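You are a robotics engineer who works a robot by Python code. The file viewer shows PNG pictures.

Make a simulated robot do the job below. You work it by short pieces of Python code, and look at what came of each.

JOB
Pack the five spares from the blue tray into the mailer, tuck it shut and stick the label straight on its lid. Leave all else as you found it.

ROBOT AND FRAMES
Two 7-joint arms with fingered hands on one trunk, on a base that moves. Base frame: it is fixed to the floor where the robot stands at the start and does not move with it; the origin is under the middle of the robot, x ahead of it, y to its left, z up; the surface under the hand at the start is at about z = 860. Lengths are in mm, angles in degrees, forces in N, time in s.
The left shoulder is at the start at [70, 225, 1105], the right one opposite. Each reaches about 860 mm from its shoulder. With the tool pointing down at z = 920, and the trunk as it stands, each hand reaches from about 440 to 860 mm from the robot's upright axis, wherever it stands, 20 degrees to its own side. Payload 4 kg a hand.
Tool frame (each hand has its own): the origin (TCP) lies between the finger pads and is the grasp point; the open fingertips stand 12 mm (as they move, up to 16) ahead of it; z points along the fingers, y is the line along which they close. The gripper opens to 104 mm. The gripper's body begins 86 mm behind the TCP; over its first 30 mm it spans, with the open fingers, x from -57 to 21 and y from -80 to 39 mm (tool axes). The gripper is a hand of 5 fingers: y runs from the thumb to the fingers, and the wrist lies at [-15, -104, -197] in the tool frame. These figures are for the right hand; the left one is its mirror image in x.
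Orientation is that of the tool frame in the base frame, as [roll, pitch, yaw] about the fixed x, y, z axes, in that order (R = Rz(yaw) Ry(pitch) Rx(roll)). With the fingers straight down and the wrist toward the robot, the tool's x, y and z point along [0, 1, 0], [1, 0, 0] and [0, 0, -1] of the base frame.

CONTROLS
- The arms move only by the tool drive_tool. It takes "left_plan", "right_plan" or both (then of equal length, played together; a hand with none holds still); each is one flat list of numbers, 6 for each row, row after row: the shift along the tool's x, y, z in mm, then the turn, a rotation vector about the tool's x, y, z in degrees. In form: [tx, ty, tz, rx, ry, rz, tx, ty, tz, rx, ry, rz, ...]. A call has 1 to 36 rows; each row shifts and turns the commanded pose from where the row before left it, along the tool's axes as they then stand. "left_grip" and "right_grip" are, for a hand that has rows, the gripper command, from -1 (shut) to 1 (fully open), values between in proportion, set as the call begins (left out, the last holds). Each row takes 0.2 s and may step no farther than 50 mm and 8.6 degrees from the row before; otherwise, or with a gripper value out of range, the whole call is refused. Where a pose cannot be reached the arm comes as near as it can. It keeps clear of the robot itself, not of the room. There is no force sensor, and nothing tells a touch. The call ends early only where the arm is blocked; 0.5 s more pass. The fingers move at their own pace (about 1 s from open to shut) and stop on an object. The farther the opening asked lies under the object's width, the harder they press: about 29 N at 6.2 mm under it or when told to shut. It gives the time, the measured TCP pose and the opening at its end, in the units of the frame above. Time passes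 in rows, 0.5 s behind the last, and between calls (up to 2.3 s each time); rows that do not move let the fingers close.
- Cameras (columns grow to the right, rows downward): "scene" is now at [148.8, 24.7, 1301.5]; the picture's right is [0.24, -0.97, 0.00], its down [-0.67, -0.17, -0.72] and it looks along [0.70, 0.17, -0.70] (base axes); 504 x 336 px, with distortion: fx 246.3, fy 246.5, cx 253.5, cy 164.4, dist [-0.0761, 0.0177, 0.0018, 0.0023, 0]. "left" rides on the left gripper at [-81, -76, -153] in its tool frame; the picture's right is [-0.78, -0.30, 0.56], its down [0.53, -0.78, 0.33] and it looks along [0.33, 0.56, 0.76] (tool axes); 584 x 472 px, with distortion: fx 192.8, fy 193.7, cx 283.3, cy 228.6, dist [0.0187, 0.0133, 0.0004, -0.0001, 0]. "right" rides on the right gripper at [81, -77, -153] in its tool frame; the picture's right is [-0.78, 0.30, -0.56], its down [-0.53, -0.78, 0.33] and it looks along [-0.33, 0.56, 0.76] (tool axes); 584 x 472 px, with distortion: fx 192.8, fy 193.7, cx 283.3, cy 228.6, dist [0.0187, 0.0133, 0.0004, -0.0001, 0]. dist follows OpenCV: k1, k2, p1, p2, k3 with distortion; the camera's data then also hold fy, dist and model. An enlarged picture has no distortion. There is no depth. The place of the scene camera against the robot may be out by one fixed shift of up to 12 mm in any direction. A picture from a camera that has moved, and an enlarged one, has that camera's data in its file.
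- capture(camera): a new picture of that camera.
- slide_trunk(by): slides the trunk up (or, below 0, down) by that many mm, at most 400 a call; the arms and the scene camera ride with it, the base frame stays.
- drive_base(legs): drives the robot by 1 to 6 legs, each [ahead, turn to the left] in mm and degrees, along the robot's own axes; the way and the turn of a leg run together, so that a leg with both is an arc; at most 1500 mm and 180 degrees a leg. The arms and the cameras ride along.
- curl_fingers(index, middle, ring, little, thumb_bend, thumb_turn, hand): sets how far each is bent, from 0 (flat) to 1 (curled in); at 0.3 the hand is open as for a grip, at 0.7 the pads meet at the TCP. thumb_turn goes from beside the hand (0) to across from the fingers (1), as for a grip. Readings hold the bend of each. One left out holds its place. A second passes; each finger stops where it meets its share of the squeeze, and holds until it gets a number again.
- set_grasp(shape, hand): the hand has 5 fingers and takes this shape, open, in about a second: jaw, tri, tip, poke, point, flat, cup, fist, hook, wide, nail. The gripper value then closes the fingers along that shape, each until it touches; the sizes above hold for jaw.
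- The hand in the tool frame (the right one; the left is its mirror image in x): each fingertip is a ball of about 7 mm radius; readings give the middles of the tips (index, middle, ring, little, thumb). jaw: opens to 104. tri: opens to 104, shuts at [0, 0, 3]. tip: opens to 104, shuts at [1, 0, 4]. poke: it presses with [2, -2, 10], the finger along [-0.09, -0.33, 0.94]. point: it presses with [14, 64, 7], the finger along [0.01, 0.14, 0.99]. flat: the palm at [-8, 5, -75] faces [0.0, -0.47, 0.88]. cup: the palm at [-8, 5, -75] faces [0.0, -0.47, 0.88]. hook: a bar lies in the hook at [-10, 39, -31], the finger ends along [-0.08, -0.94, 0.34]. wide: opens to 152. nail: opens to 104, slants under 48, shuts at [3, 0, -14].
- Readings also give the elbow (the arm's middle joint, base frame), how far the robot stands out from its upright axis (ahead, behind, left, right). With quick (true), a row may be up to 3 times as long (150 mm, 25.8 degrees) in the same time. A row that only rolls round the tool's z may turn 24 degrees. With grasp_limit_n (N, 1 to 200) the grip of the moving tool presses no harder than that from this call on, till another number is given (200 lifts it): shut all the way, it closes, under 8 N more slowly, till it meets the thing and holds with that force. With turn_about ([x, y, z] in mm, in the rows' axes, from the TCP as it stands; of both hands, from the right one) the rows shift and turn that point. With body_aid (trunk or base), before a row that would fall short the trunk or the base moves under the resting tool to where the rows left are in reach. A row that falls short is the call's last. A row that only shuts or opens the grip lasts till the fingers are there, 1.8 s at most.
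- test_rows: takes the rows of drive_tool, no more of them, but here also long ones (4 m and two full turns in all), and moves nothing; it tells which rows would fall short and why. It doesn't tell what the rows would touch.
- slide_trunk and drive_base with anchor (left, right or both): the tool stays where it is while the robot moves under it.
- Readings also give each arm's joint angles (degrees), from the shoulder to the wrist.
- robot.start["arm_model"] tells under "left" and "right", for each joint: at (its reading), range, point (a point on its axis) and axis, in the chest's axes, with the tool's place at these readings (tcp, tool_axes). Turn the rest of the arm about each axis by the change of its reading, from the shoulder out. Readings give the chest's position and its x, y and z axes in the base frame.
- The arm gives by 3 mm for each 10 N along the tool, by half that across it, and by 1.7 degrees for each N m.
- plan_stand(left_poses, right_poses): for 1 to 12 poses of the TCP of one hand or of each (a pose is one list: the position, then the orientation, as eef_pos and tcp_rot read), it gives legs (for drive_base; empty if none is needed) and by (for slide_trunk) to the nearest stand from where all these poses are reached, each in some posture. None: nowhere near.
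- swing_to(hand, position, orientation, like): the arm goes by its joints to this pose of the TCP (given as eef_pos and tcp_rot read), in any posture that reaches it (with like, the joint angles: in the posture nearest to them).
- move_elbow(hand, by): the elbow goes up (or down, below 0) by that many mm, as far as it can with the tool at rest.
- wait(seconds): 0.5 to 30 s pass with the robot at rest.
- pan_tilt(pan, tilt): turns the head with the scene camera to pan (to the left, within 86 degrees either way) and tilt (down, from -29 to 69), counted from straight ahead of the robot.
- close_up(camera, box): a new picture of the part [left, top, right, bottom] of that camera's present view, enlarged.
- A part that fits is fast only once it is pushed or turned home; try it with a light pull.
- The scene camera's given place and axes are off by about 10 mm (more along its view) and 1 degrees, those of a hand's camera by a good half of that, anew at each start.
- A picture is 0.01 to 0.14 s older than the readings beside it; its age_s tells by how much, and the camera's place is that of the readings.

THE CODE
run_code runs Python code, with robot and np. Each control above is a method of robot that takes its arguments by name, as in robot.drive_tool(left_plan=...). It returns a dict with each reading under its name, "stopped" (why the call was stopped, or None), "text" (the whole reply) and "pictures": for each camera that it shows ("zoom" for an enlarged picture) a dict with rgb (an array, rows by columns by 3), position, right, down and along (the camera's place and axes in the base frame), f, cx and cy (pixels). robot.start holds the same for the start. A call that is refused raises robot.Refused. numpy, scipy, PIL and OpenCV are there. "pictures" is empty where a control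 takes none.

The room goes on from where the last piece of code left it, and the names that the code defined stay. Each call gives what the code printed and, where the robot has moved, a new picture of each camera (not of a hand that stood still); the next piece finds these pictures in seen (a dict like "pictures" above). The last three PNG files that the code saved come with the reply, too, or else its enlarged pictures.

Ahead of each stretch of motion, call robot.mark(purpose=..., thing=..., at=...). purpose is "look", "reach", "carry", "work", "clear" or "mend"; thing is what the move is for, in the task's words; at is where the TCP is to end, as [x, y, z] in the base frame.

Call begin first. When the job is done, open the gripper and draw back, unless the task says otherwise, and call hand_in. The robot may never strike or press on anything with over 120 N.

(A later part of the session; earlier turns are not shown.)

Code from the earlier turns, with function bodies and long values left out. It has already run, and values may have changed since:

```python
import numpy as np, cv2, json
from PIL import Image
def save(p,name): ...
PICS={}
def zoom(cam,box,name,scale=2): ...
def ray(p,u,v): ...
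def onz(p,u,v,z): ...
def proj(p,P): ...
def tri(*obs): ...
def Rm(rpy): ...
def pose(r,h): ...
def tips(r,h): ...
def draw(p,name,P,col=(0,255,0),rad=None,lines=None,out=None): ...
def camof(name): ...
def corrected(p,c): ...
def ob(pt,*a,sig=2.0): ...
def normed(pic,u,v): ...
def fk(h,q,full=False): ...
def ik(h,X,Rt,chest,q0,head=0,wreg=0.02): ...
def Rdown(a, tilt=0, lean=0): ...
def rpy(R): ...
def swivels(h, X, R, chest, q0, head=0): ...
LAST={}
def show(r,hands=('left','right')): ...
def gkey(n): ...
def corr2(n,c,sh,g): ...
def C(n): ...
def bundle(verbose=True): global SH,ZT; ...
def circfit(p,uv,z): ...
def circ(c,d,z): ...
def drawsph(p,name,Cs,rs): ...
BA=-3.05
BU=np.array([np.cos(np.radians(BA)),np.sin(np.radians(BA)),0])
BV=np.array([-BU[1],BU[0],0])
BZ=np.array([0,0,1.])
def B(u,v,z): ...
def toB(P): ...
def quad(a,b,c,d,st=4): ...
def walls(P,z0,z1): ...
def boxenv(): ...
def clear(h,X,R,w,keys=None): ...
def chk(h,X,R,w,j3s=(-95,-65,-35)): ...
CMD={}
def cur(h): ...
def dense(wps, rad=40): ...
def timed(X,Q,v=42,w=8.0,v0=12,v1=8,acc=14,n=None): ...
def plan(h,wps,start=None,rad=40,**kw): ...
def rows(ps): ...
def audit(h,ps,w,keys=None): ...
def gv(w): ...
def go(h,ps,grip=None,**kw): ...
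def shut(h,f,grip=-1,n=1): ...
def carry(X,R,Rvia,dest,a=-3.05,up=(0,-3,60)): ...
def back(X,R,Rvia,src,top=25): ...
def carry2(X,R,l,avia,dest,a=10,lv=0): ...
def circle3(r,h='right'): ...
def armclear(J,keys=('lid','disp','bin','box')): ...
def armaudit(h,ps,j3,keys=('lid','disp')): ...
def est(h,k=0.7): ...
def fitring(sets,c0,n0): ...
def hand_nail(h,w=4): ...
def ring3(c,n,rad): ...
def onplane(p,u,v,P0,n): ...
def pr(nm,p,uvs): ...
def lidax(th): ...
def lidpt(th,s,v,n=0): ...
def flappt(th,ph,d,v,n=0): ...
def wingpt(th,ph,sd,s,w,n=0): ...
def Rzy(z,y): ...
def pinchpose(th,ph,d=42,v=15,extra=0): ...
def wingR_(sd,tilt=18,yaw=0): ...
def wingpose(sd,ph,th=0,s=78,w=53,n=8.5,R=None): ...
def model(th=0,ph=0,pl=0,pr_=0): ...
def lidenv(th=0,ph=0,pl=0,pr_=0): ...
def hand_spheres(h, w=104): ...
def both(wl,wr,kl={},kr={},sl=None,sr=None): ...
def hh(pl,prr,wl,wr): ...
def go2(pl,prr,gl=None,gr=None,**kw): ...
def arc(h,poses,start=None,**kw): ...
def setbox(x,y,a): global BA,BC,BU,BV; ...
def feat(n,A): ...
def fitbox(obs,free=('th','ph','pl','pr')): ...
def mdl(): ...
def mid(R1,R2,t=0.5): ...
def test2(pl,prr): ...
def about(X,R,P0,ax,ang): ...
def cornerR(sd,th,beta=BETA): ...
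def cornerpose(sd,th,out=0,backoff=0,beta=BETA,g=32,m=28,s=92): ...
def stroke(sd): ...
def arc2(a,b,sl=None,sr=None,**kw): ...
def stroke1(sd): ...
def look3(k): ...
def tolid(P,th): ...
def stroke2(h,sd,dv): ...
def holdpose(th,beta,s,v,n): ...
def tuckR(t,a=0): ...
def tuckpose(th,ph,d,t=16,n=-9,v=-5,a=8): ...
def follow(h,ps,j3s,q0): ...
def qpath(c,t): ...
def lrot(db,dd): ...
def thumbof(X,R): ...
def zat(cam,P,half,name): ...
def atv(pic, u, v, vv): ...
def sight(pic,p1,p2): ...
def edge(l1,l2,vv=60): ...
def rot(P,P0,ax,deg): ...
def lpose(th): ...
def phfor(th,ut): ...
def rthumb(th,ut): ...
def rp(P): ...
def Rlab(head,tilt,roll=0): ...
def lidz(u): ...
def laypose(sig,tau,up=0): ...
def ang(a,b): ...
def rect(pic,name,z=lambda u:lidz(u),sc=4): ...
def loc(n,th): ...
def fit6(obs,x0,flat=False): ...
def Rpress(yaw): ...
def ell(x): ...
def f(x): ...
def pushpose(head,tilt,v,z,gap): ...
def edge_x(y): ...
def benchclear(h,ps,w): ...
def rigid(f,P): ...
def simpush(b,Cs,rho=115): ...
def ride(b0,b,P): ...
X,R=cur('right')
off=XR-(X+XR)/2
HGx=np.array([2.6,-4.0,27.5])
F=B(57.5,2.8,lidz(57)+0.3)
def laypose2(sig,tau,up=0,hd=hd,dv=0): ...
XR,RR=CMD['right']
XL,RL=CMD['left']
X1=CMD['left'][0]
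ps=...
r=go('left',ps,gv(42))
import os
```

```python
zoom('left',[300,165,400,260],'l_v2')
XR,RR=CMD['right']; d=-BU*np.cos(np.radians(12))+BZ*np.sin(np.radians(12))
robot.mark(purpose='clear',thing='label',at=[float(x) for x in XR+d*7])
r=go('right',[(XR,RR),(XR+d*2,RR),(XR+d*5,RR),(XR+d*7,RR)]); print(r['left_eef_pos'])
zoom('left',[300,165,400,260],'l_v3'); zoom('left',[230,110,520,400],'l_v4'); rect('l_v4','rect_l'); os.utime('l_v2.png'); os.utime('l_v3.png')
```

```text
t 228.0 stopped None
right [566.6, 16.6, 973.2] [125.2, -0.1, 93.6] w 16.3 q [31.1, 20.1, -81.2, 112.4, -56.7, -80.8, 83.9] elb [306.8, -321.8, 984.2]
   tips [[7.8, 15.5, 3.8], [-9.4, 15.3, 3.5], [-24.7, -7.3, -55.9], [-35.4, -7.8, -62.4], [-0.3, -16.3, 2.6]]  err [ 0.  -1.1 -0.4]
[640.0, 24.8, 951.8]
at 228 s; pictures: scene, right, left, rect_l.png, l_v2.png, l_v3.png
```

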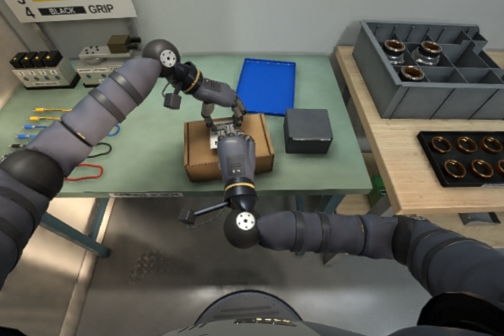

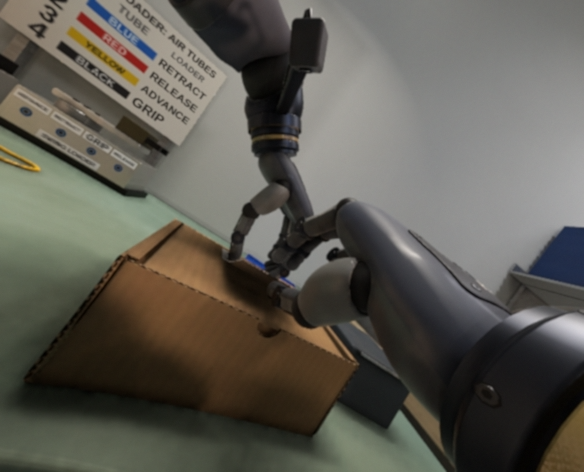

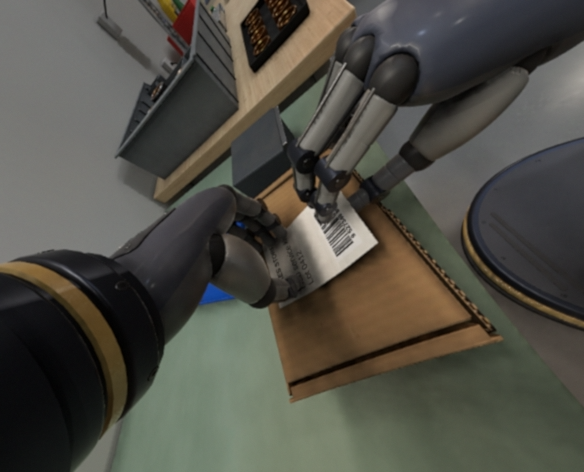

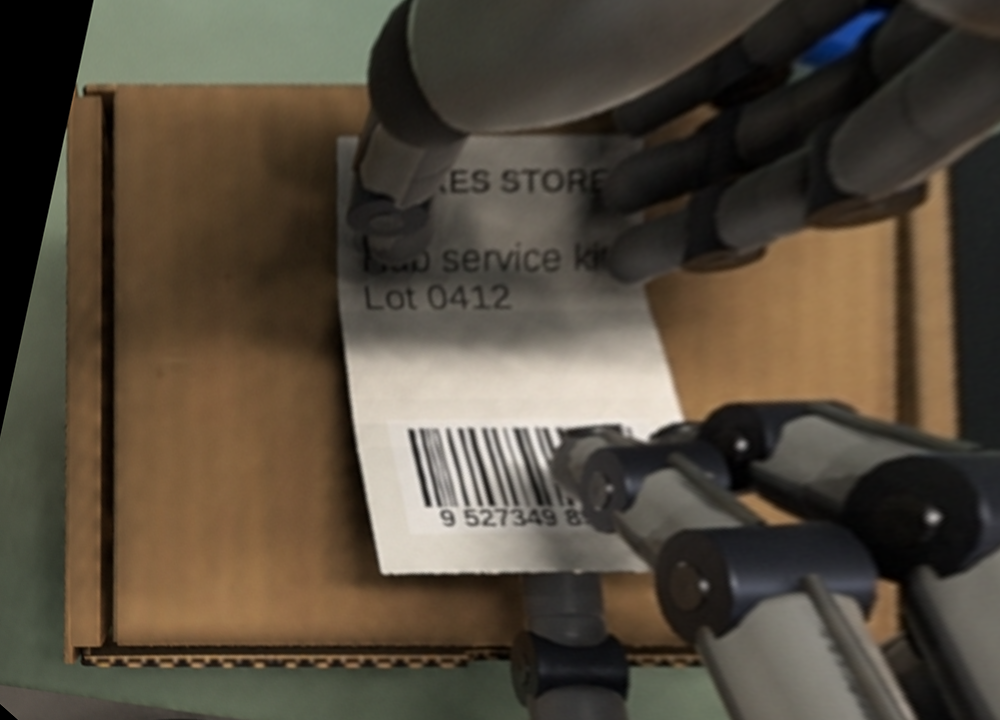

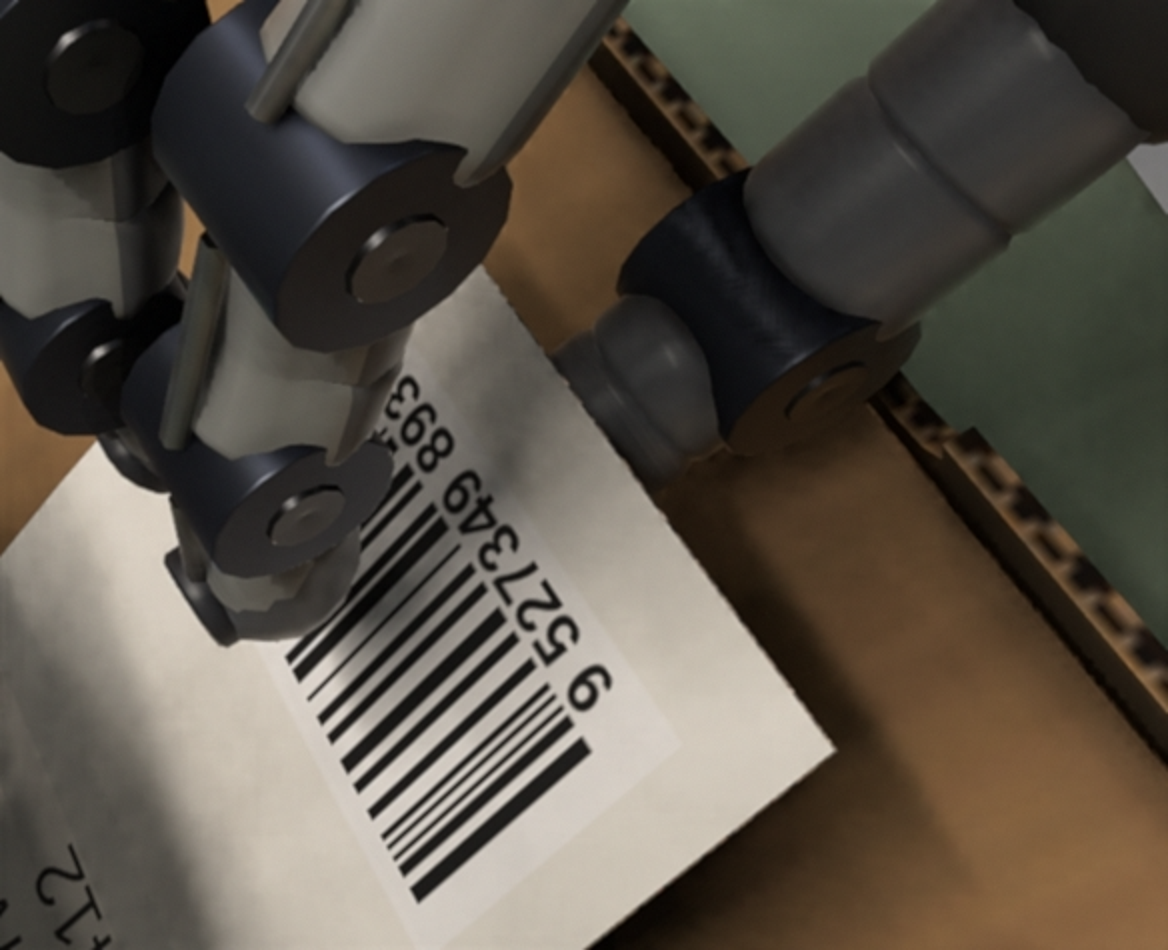

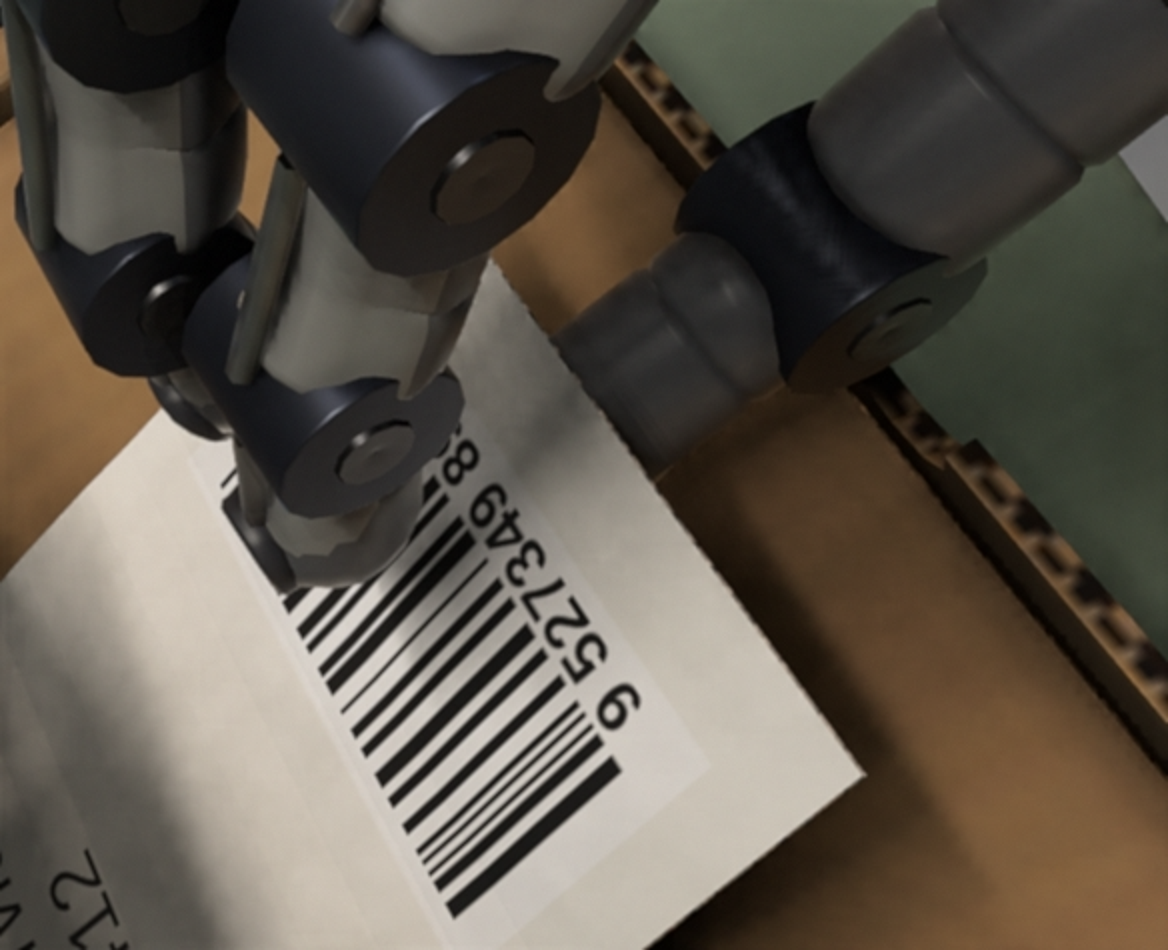

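```python
XR,RR=CMD['right']; d=-BU*np.cos(np.radians(8))+BZ*np.sin(np.radians(8))
robot.mark(purpose='clear',thing='label',at=[float(x) for x in XR+d*14])
r=go('right',[(XR+d*s,RR) for s in (0,2,5,8.5,12,14)]); print(r['left_eef_pos'],r['left_fingertips'])
zoom('left',[300,165,400,260],'l_v5'); zoom('left',[230,110,520,400],'l_v6'); rect('l_v6','rect_l'); zoom('right',[170,215,350,345],'r_v5'); os.utime('l_v5.png')
```

```text
t 230.3 stopped None
right [551.7, 17.3, 975.4] [125.2, -0.1, 93.6] w 16.3 q [29.8, 20.3, -81.8, 114.5, -58.0, -82.2, 82.6] elb [299.4, -322.3, 978.5]
   tips [[7.8, 15.5, 3.8], [-9.4, 15.3, 3.5], [-24.7, -7.3, -55.9], [-35.4, -7.8, -62.4], [-0.3, -16.3, 2.6]]  err [-1.1  1.  -0.1]
[639.3, 24.8, 953.0] [[-5.8, 28.7, 3.9], [11.1, 27.4, 2.6], [26.8, 29.2, -0.5], [42.5, 29.2, -12.0], [-0.9, -30.6, 2.3]]
at 230 s; pictures: scene, right, rect_l.png, l_v5.png, r_v5.png
```

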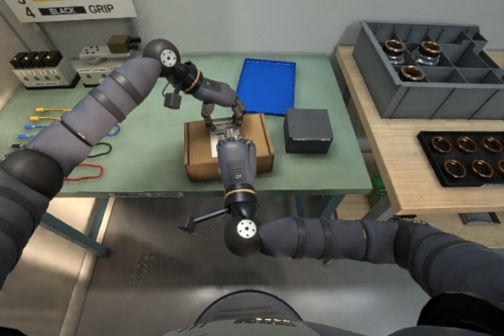

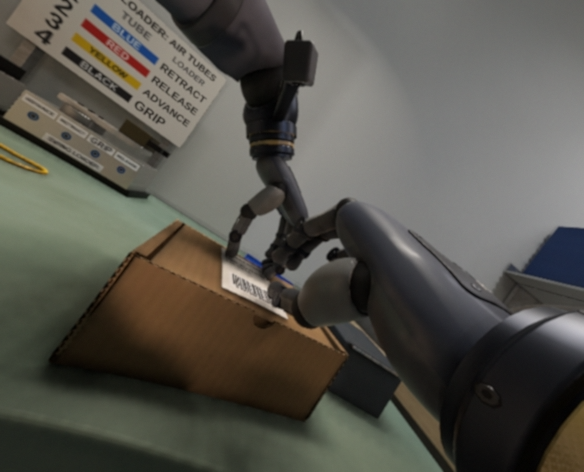

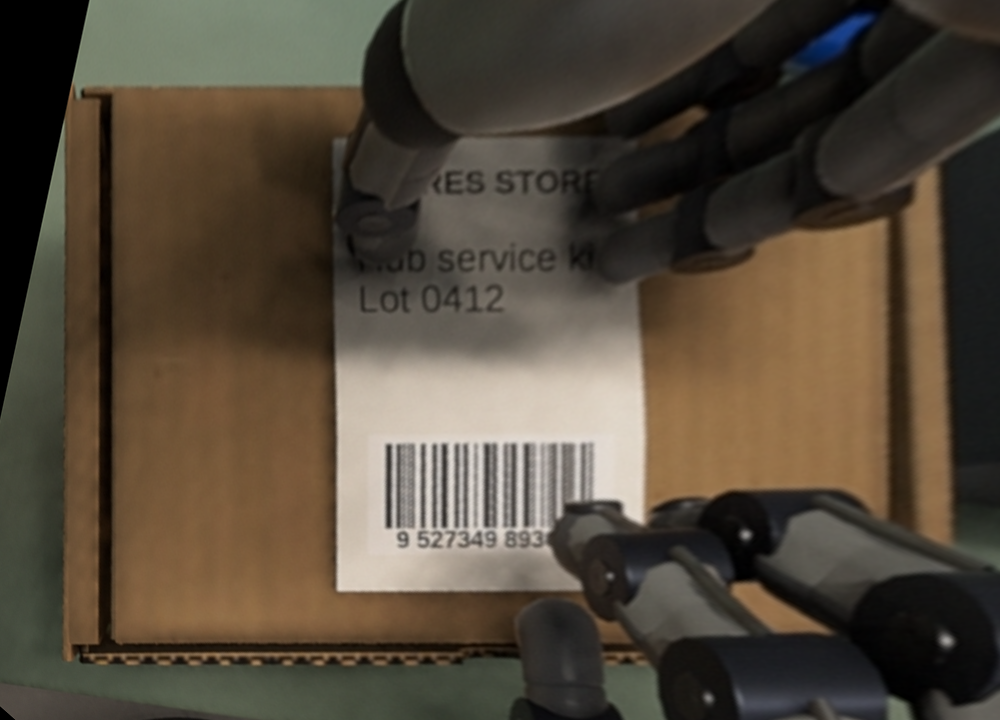

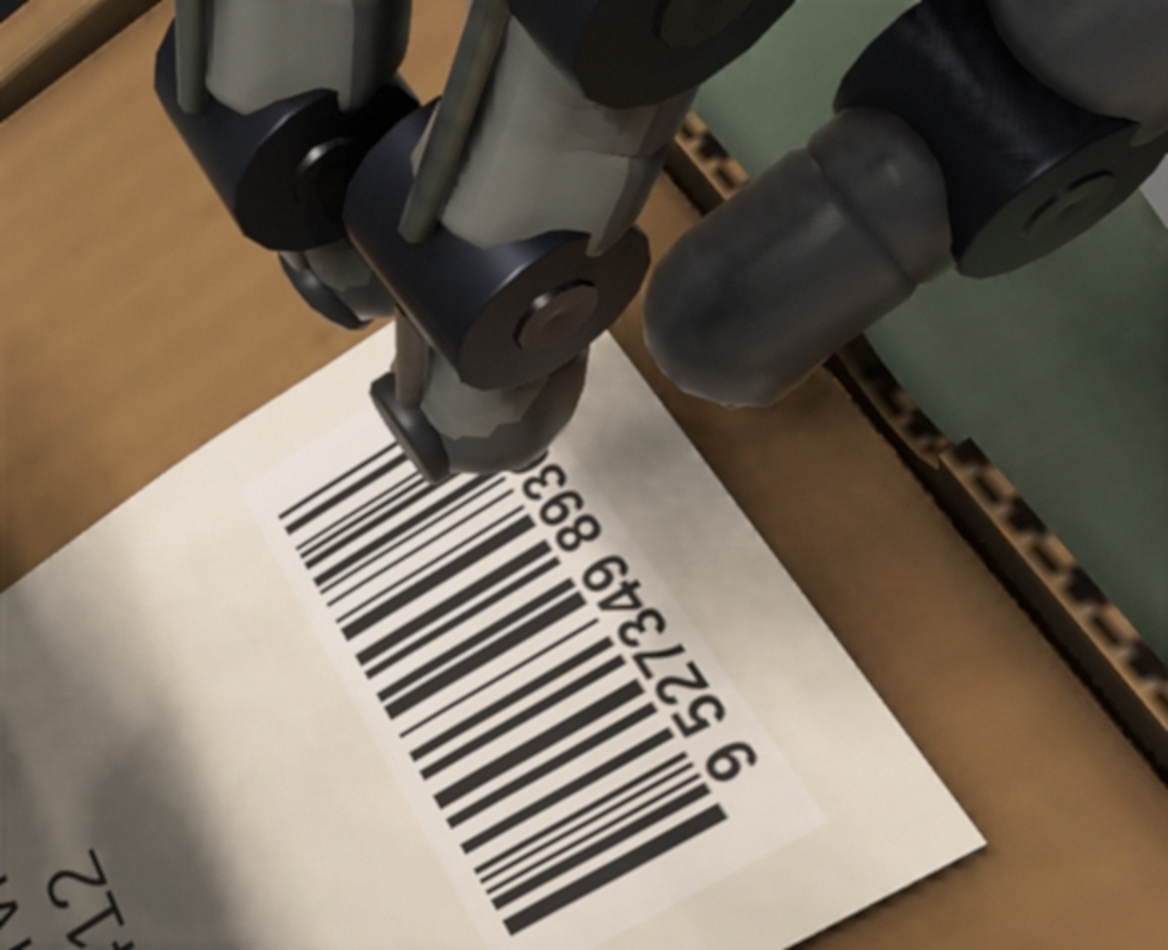

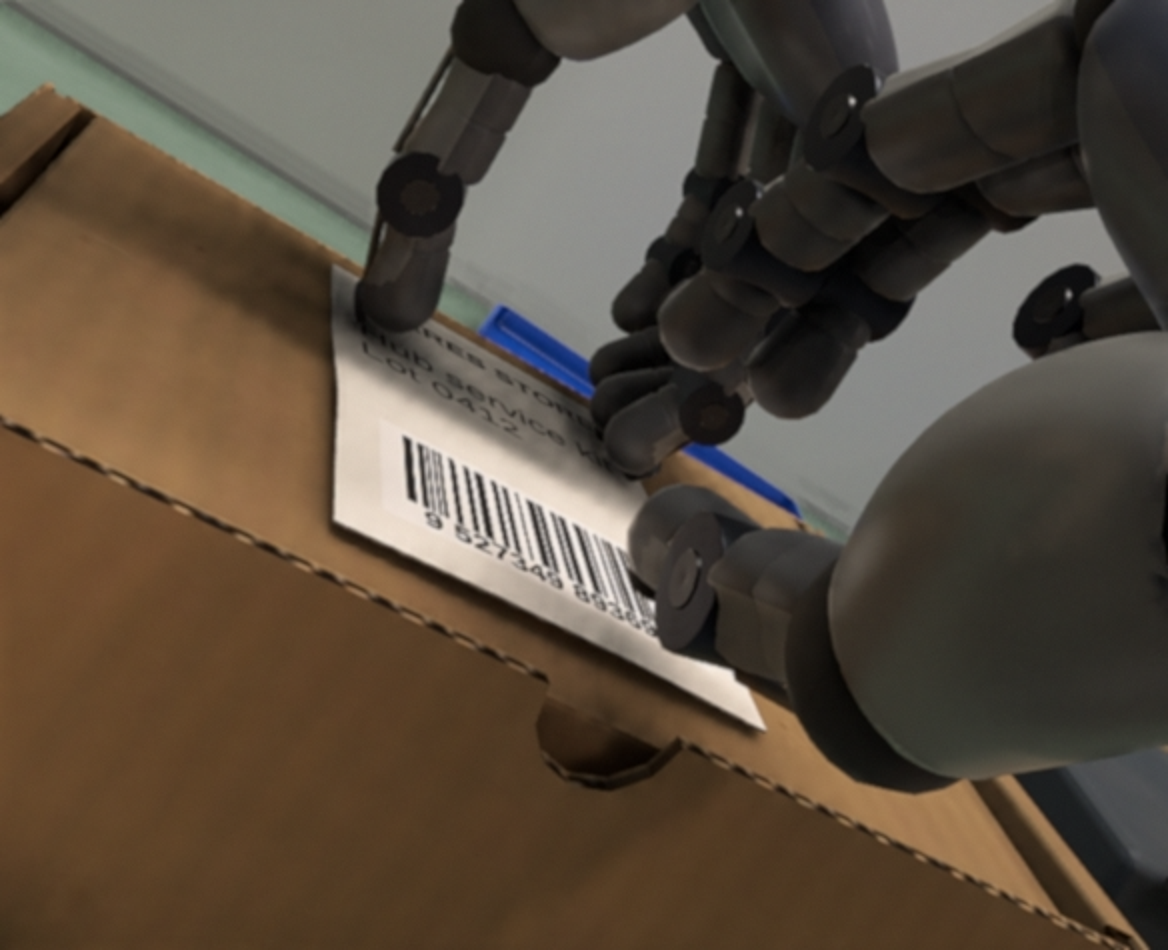

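```python
XL,RL=CMD['left']; XR,RR=CMD['right']; XE=np.array([470,-110,1030.])
pl=[(XL,RL)]+[(B(*p),RL) for p in ((32,3,951),(30,3,958),(22,3,964),(9,3,964),(0,3,959),(-2,3,953),(-2,3,948.5),(-2,3,945.3),(-2,3,945.3))]
prr=plan('right',[(XR-BU*32+BZ*22,RR),(XE,RR)],start=(XR,RR),rad=25,n=9)
print(hh(pl,prr,42,16)); t=robot.test_rows(left_plan=rows(pl),right_plan=rows(prr))['text']; print(t[:40]); audit('right',prr,16,('box','lid','disp'))
if t.startswith('every row') and min(hh(pl,prr,42,16))>15:
    robot.mark(purpose='work',thing='label: press it on',at=[float(x) for x in pl[-1][0]])
    r=go2(pl,prr); print([toB(t) for t in tips(r,'left')])
    zoom('scene',[175,95,285,185],'s_w1'); rect('s_w1','rect_s'); zat('right',B(-10,0,940),62,'r_w1')
```

```text
[58, 67, 78, 84, 82, 89, 105, 122, 134, 141]
every row is in reach
left fingertips at
9 rows {'box': (16, 'row', 0, 'sph', 16), 'lid': (20, 'row', 0, 'sph', 16), 'disp': (130, 'row', 6, 'sph', 23)}
   every row is in reach
t 232.6 stopped None
left [607.1, 23.4, 951.3] [179.2, -0.1, 5.0] w 43.0 q [56.4, 25.1, -57.9, 86.1, 80.6, -71.4, -37.6] elb [398.8, 350.5, 1093.5]
right [467.7, -109.4, 1031.7] [125.2, -0.1, 93.6] w 16.3 q [24.4, 45.7, -84.5, 143.7, -62.7, -86.8, 81.4] elb [245.4, -446.7, 1030.5]
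   err L [-0.4  0.1  6. ] R [-2.3  0.6  1.7]
[array([ -8.4, -25.5, 947.8]), array([  8.2, -24.5, 948.5]), array([ 24.2, -26.2, 952.3]), array([ 39.8, -26.2, 963.8]), array([ -3.1,  33.7, 948.6])]
at 233 s; pictures: scene, right, left, s_w1.png, rect_s.png, r_w1.png
```

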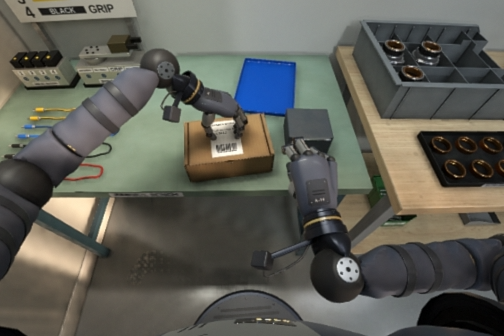

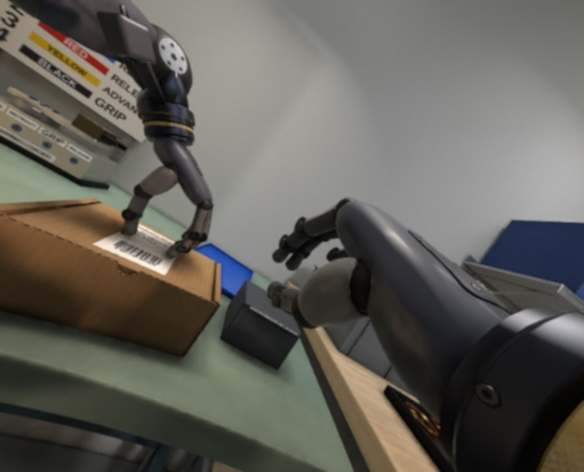

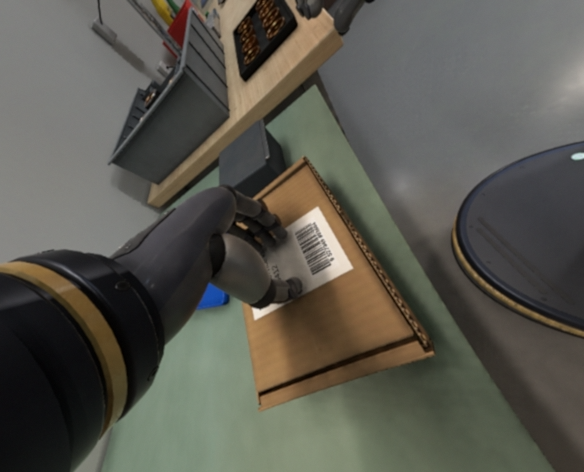

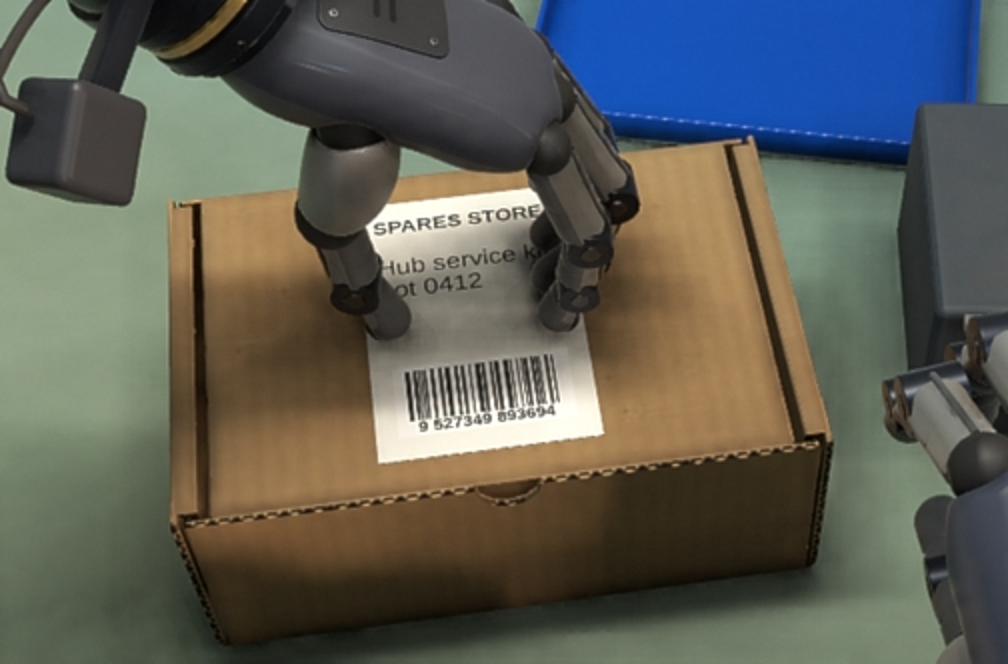

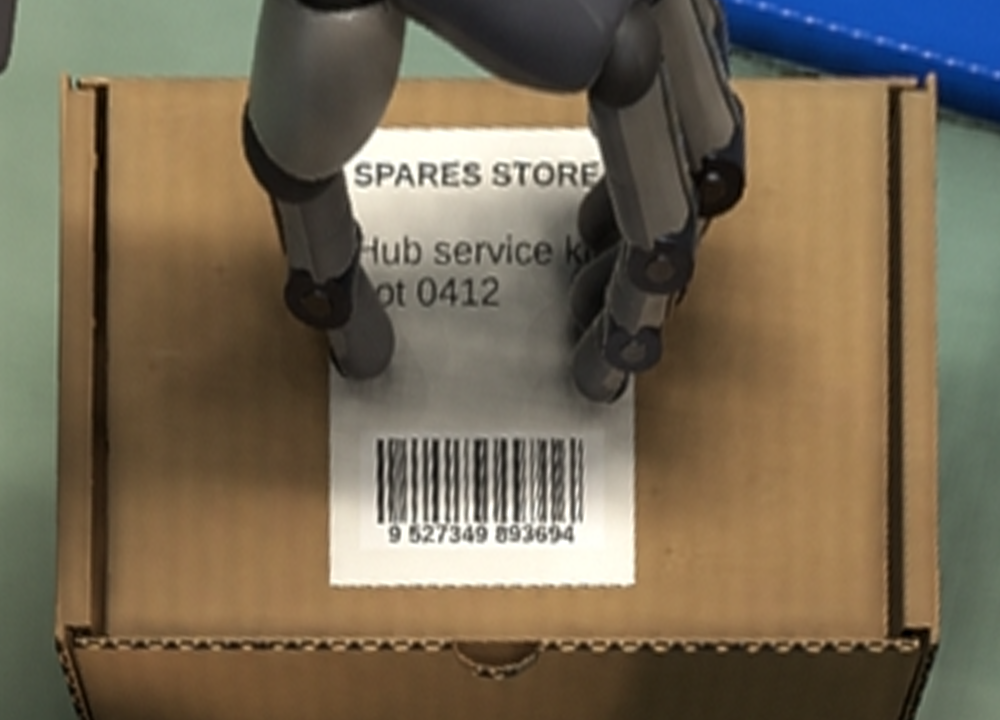

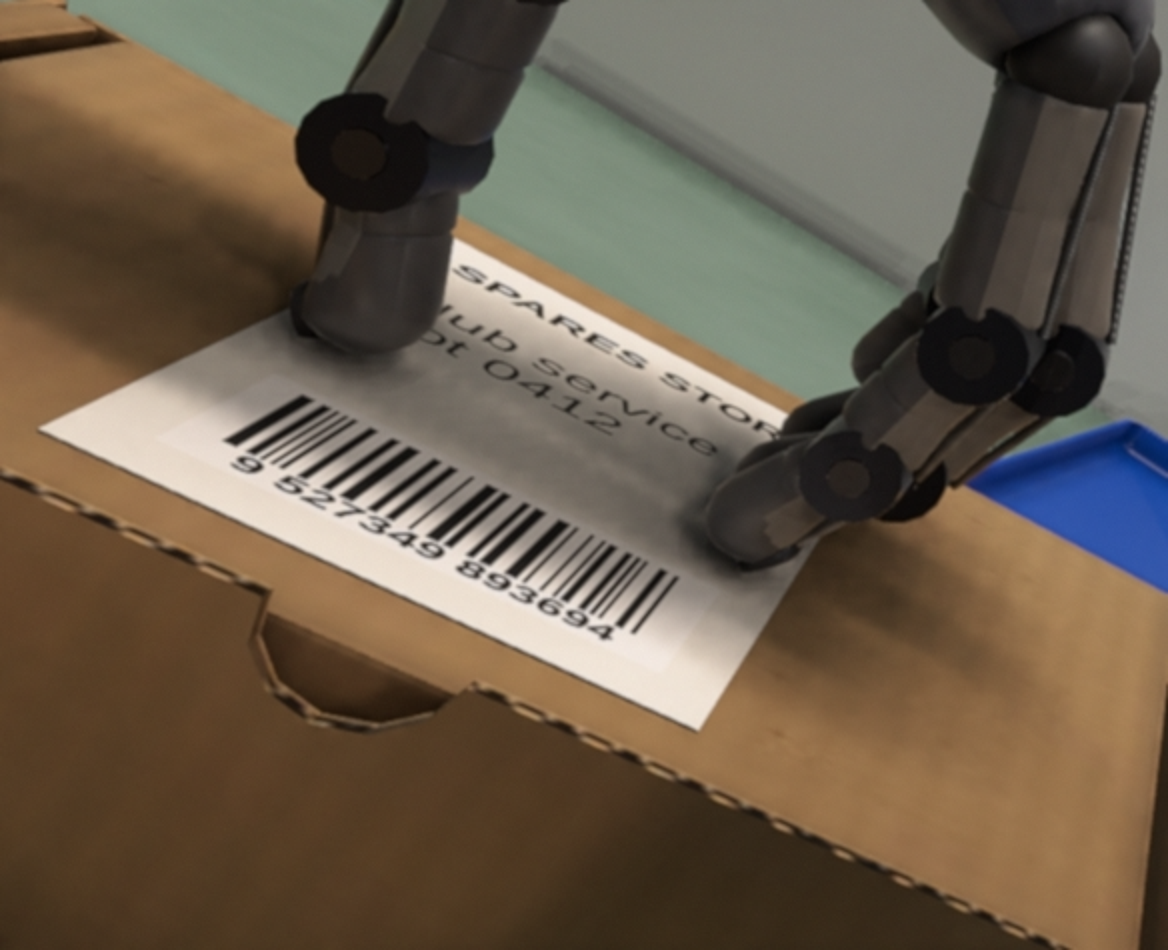

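```python
XL,RL=CMD['left']
ps=[(XL,RL)]+[(B(*p),RL) for p in ((-2,3,950),(-4,3,957),(-13,3,962),(-27,3,962),(-37,3,957),(-39,3,952),(-39,3,947.5),(-39,3,944.3),(-39,3,944.3))]
robot.mark(purpose='work',thing='label: press it on',at=[float(x) for x in ps[-1][0]])
r=go('left',ps); print([toB(t) for t in tips(r,'left')])
zoom('scene',[175,95,285,185],'s_w2'); rect('s_w2','rect_s'); zat('right',B(-10,0,940),62,'r_w2')
```

```text
t 234.9 stopped None
left [570.7, 18.8, 949.8] [179.3, -0.2, 5.1] w 42.9 q [53.7, 27.8, -58.4, 95.1, 77.9, -70.8, -31.6] elb [384.7, 364.3, 1084.4]
   tips [[-5.8, 28.7, 3.9], [11.3, 26.2, 4.1], [26.8, 29.2, -0.5], [42.5, 29.2, -12.0], [-0.9, -30.6, 2.3]]  err [ 0.  -1.   5.5]
[array([-45. , -26.7, 946.2]), array([-27.9, -24.3, 946.1]), array([-12.5, -27.3, 950.8]), array([  3.2, -27.3, 962.3]), array([-39.8,  32.6, 947.1])]
at 235 s; pictures: scene, left, s_w2.png, rect_s.png, r_w2.png
```

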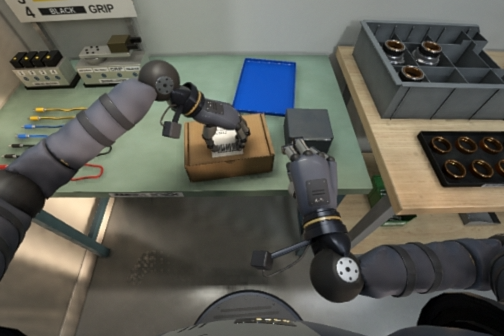

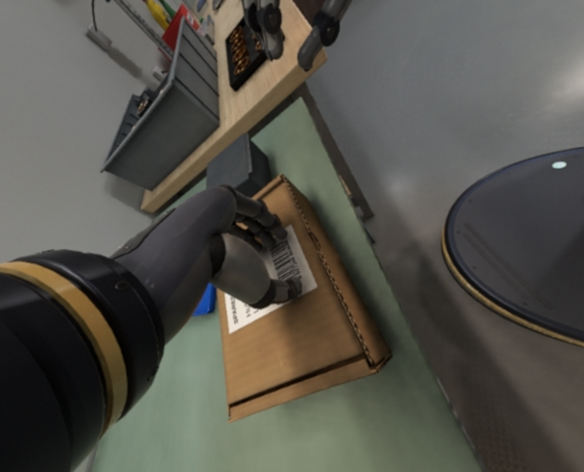

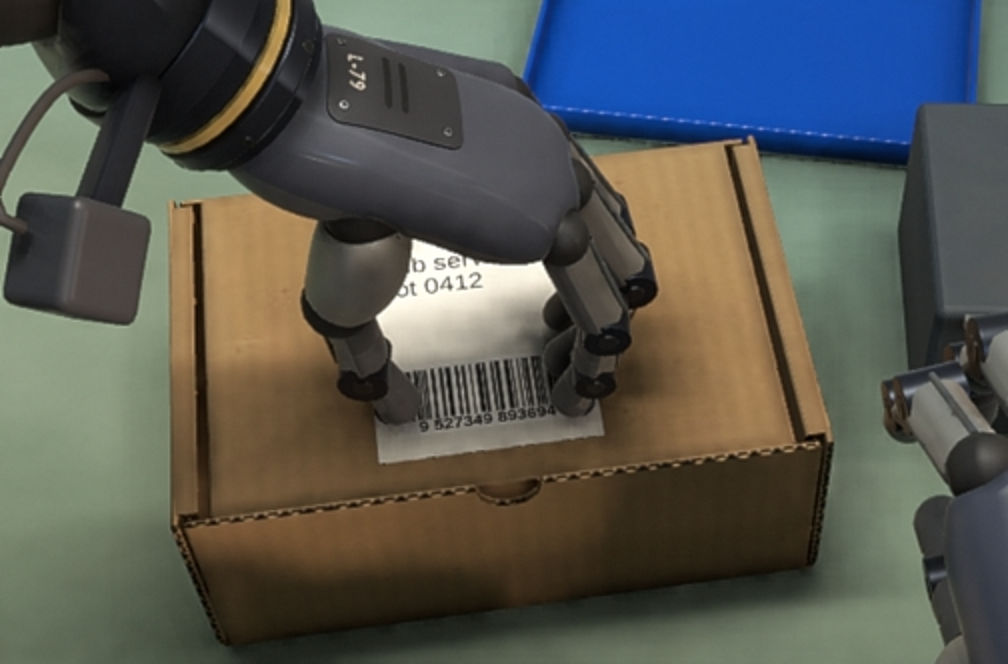

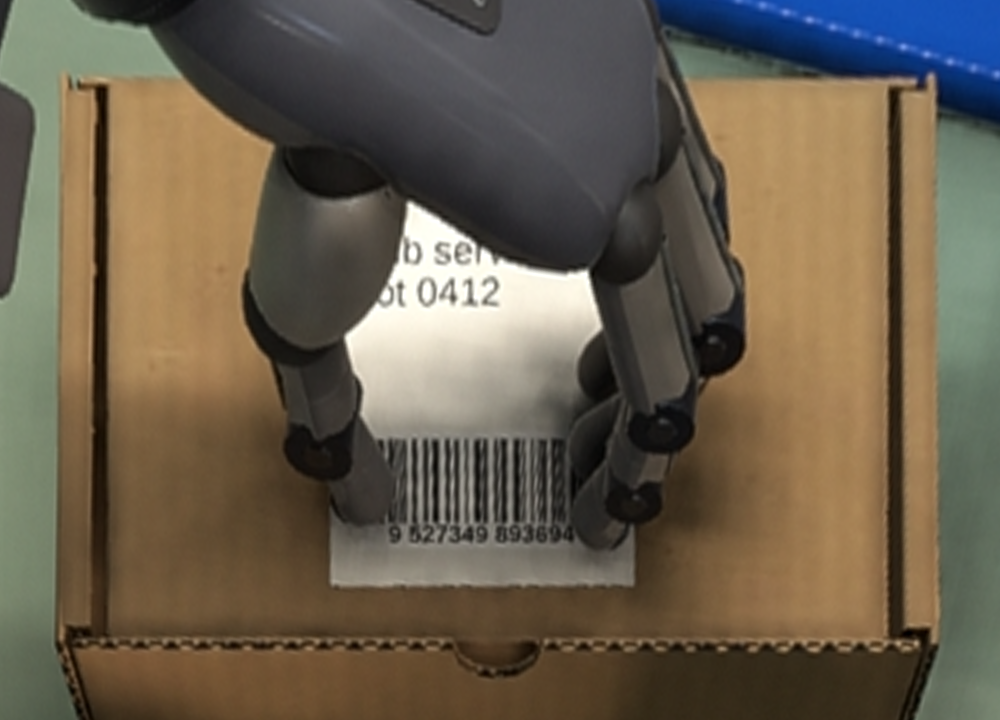

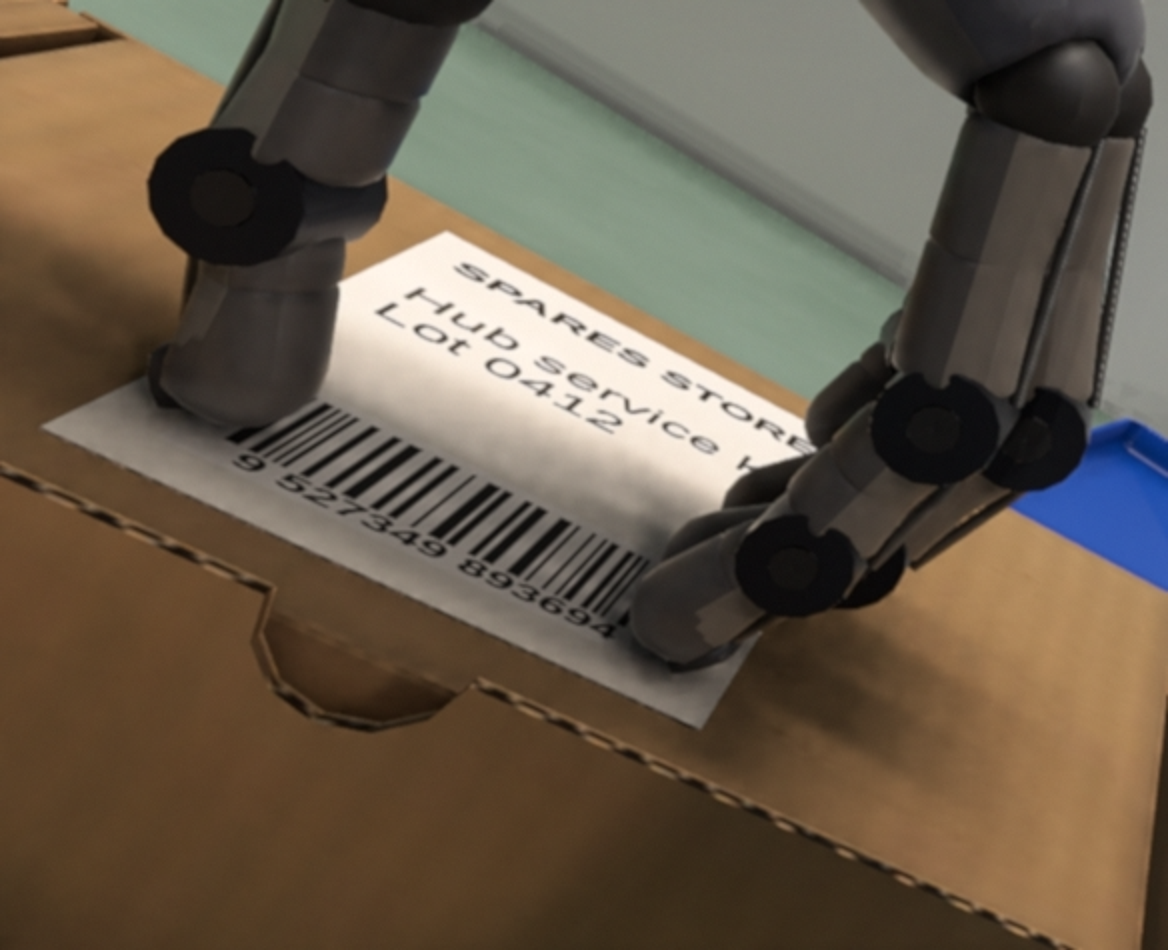

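```python
print(CMD)
print(toB(CMD['left'][0]))
zoom('scene',[175,95,285,185],'s_x')
zat('right',B(-10,0,940),62,'r_x')
```

```text
{'left': (array([570.7,  19.8, 944.3]), array([[ 1. ,  0.1,  0. ],
       [ 0.1, -1. , -0. ],
       [-0. ,  0. , -1. ]])), 'right': (array([ 470., -110., 1030.]), array([[-0.1,  0.6,  0.8],
       [ 1. ,  0. ,  0. ],
       [ 0. ,  0.8, -0.6]]))}
[-39.    3.  944.3]
at 235 s; pictures: s_x.png, r_x.png
```

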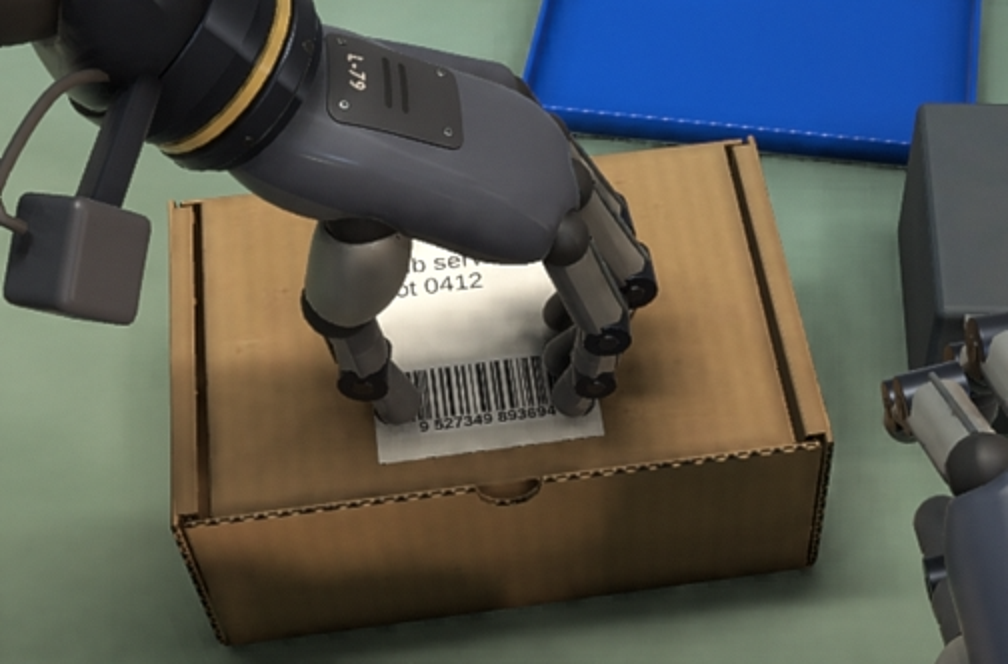

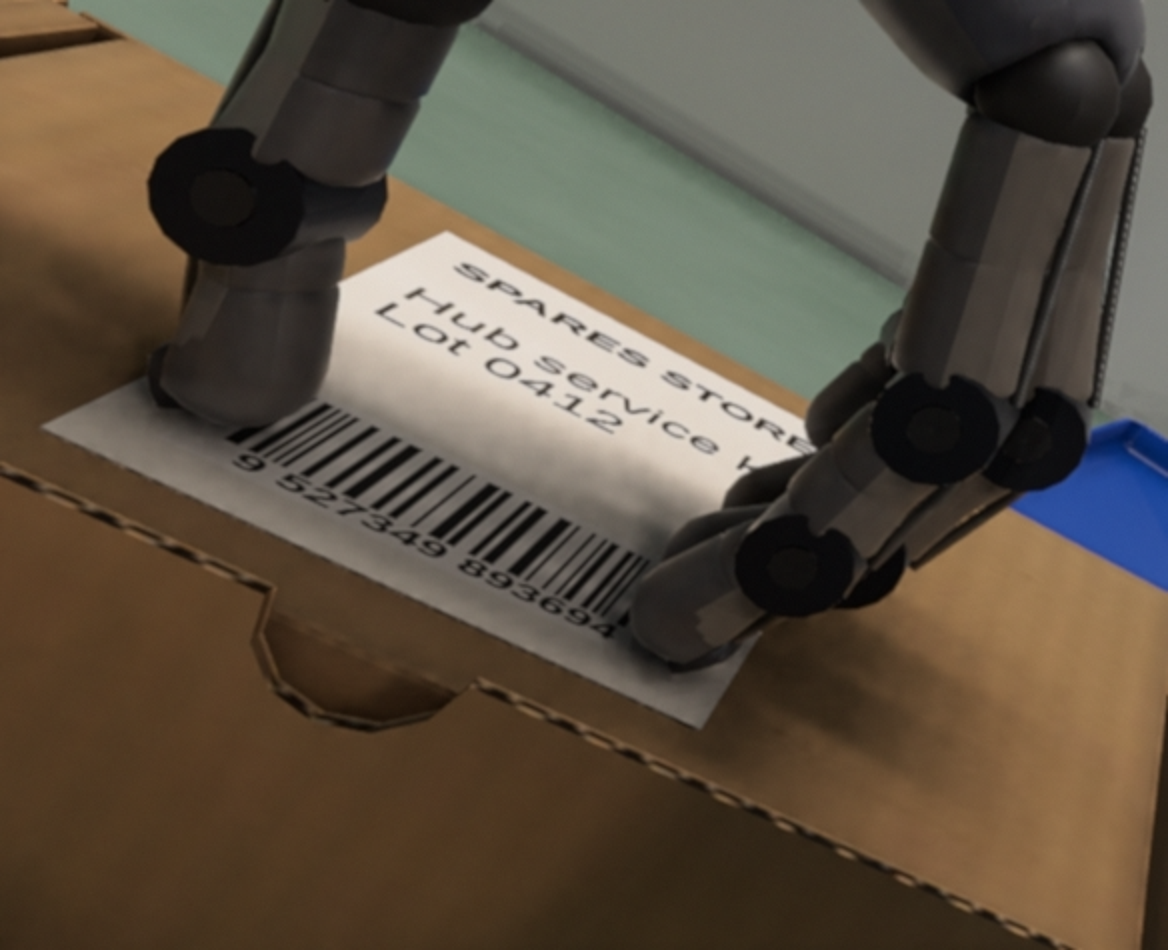

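```python
print(LAST.keys() if isinstance(LAST,dict) else type(LAST))
print(lidz(-39),lidz(0),lidz(40))
```

```text
dict_keys(['stopped', 'text', 'time_s', 'left_eef_pos', 'left_tcp_rot', 'left_width', 'left_shape', 'left_bend', 'left_fingertips', 'left_joint angles', 'left_elbow', 'right_eef_pos', 'right_tcp_rot', 'right_width', 'right_shape', 'right_bend', 'right_fingertips', 'right_joint angles', 'right_elbow', 'trunk travel left (down, up)', 'robot x, y, heading', 'stands out', 'chest position', 'chest axes', 'head pan, tilt', "right joints allow a turn about the tool's z of", "left joints allow a turn about the tool's z of"])
938.1071428571429 939.5 940.9285714285714
at 235 s; pictures: none, as the robot has not moved
```

```python
RL=CMD['left'][1]
robot.mark(purpose='work',thing='label',at=[float(x) for x in B(40,3,946.7)])
ps=plan('left',[(B(-39,3,966),RL,8),(B(40,3,968),RL,8),(B(40,3,946.7),RL)],start=CMD['left'],v=30,v0=8,v1=5)
ps=ps+[ps[-1]]*2
for X,R in ps: print(toB(X))
r=go('left',ps)
zoom('scene',[175,95,285,185],'s_x')
zat('right',B(10,0,940),62,'r_x')
```

```text
[-39.    3.  944.3]
[-39.    3.  956.4]
[-23.2   3.  966.4]
[  2.7   3.  967.1]
[ 28.6   3.  967.7]
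[ 40.    3.  956.3]
[ 40.    3.  946.7]
[ 40.    3.  946.7]
[ 40.    3.  946.7]
t 236.9 stopped None
left [650.3, 27.7, 952.7] [179.3, -0.2, 5.0] w 42.9 q [60.0, 20.8, -57.6, 73.5, 83.1, -72.3, -45.4] elb [414.7, 326.1, 1104.2]
   tips [[-5.8, 28.7, 3.9], [10.2, 28.0, 4.3], [26.8, 29.2, -0.5], [42.5, 29.2, -12.0], [-0.7, -29.0, 3.4]]  err [1.  0.4 6. ]
at 237 s; pictures: scene, left, s_x.png, r_x.png
```

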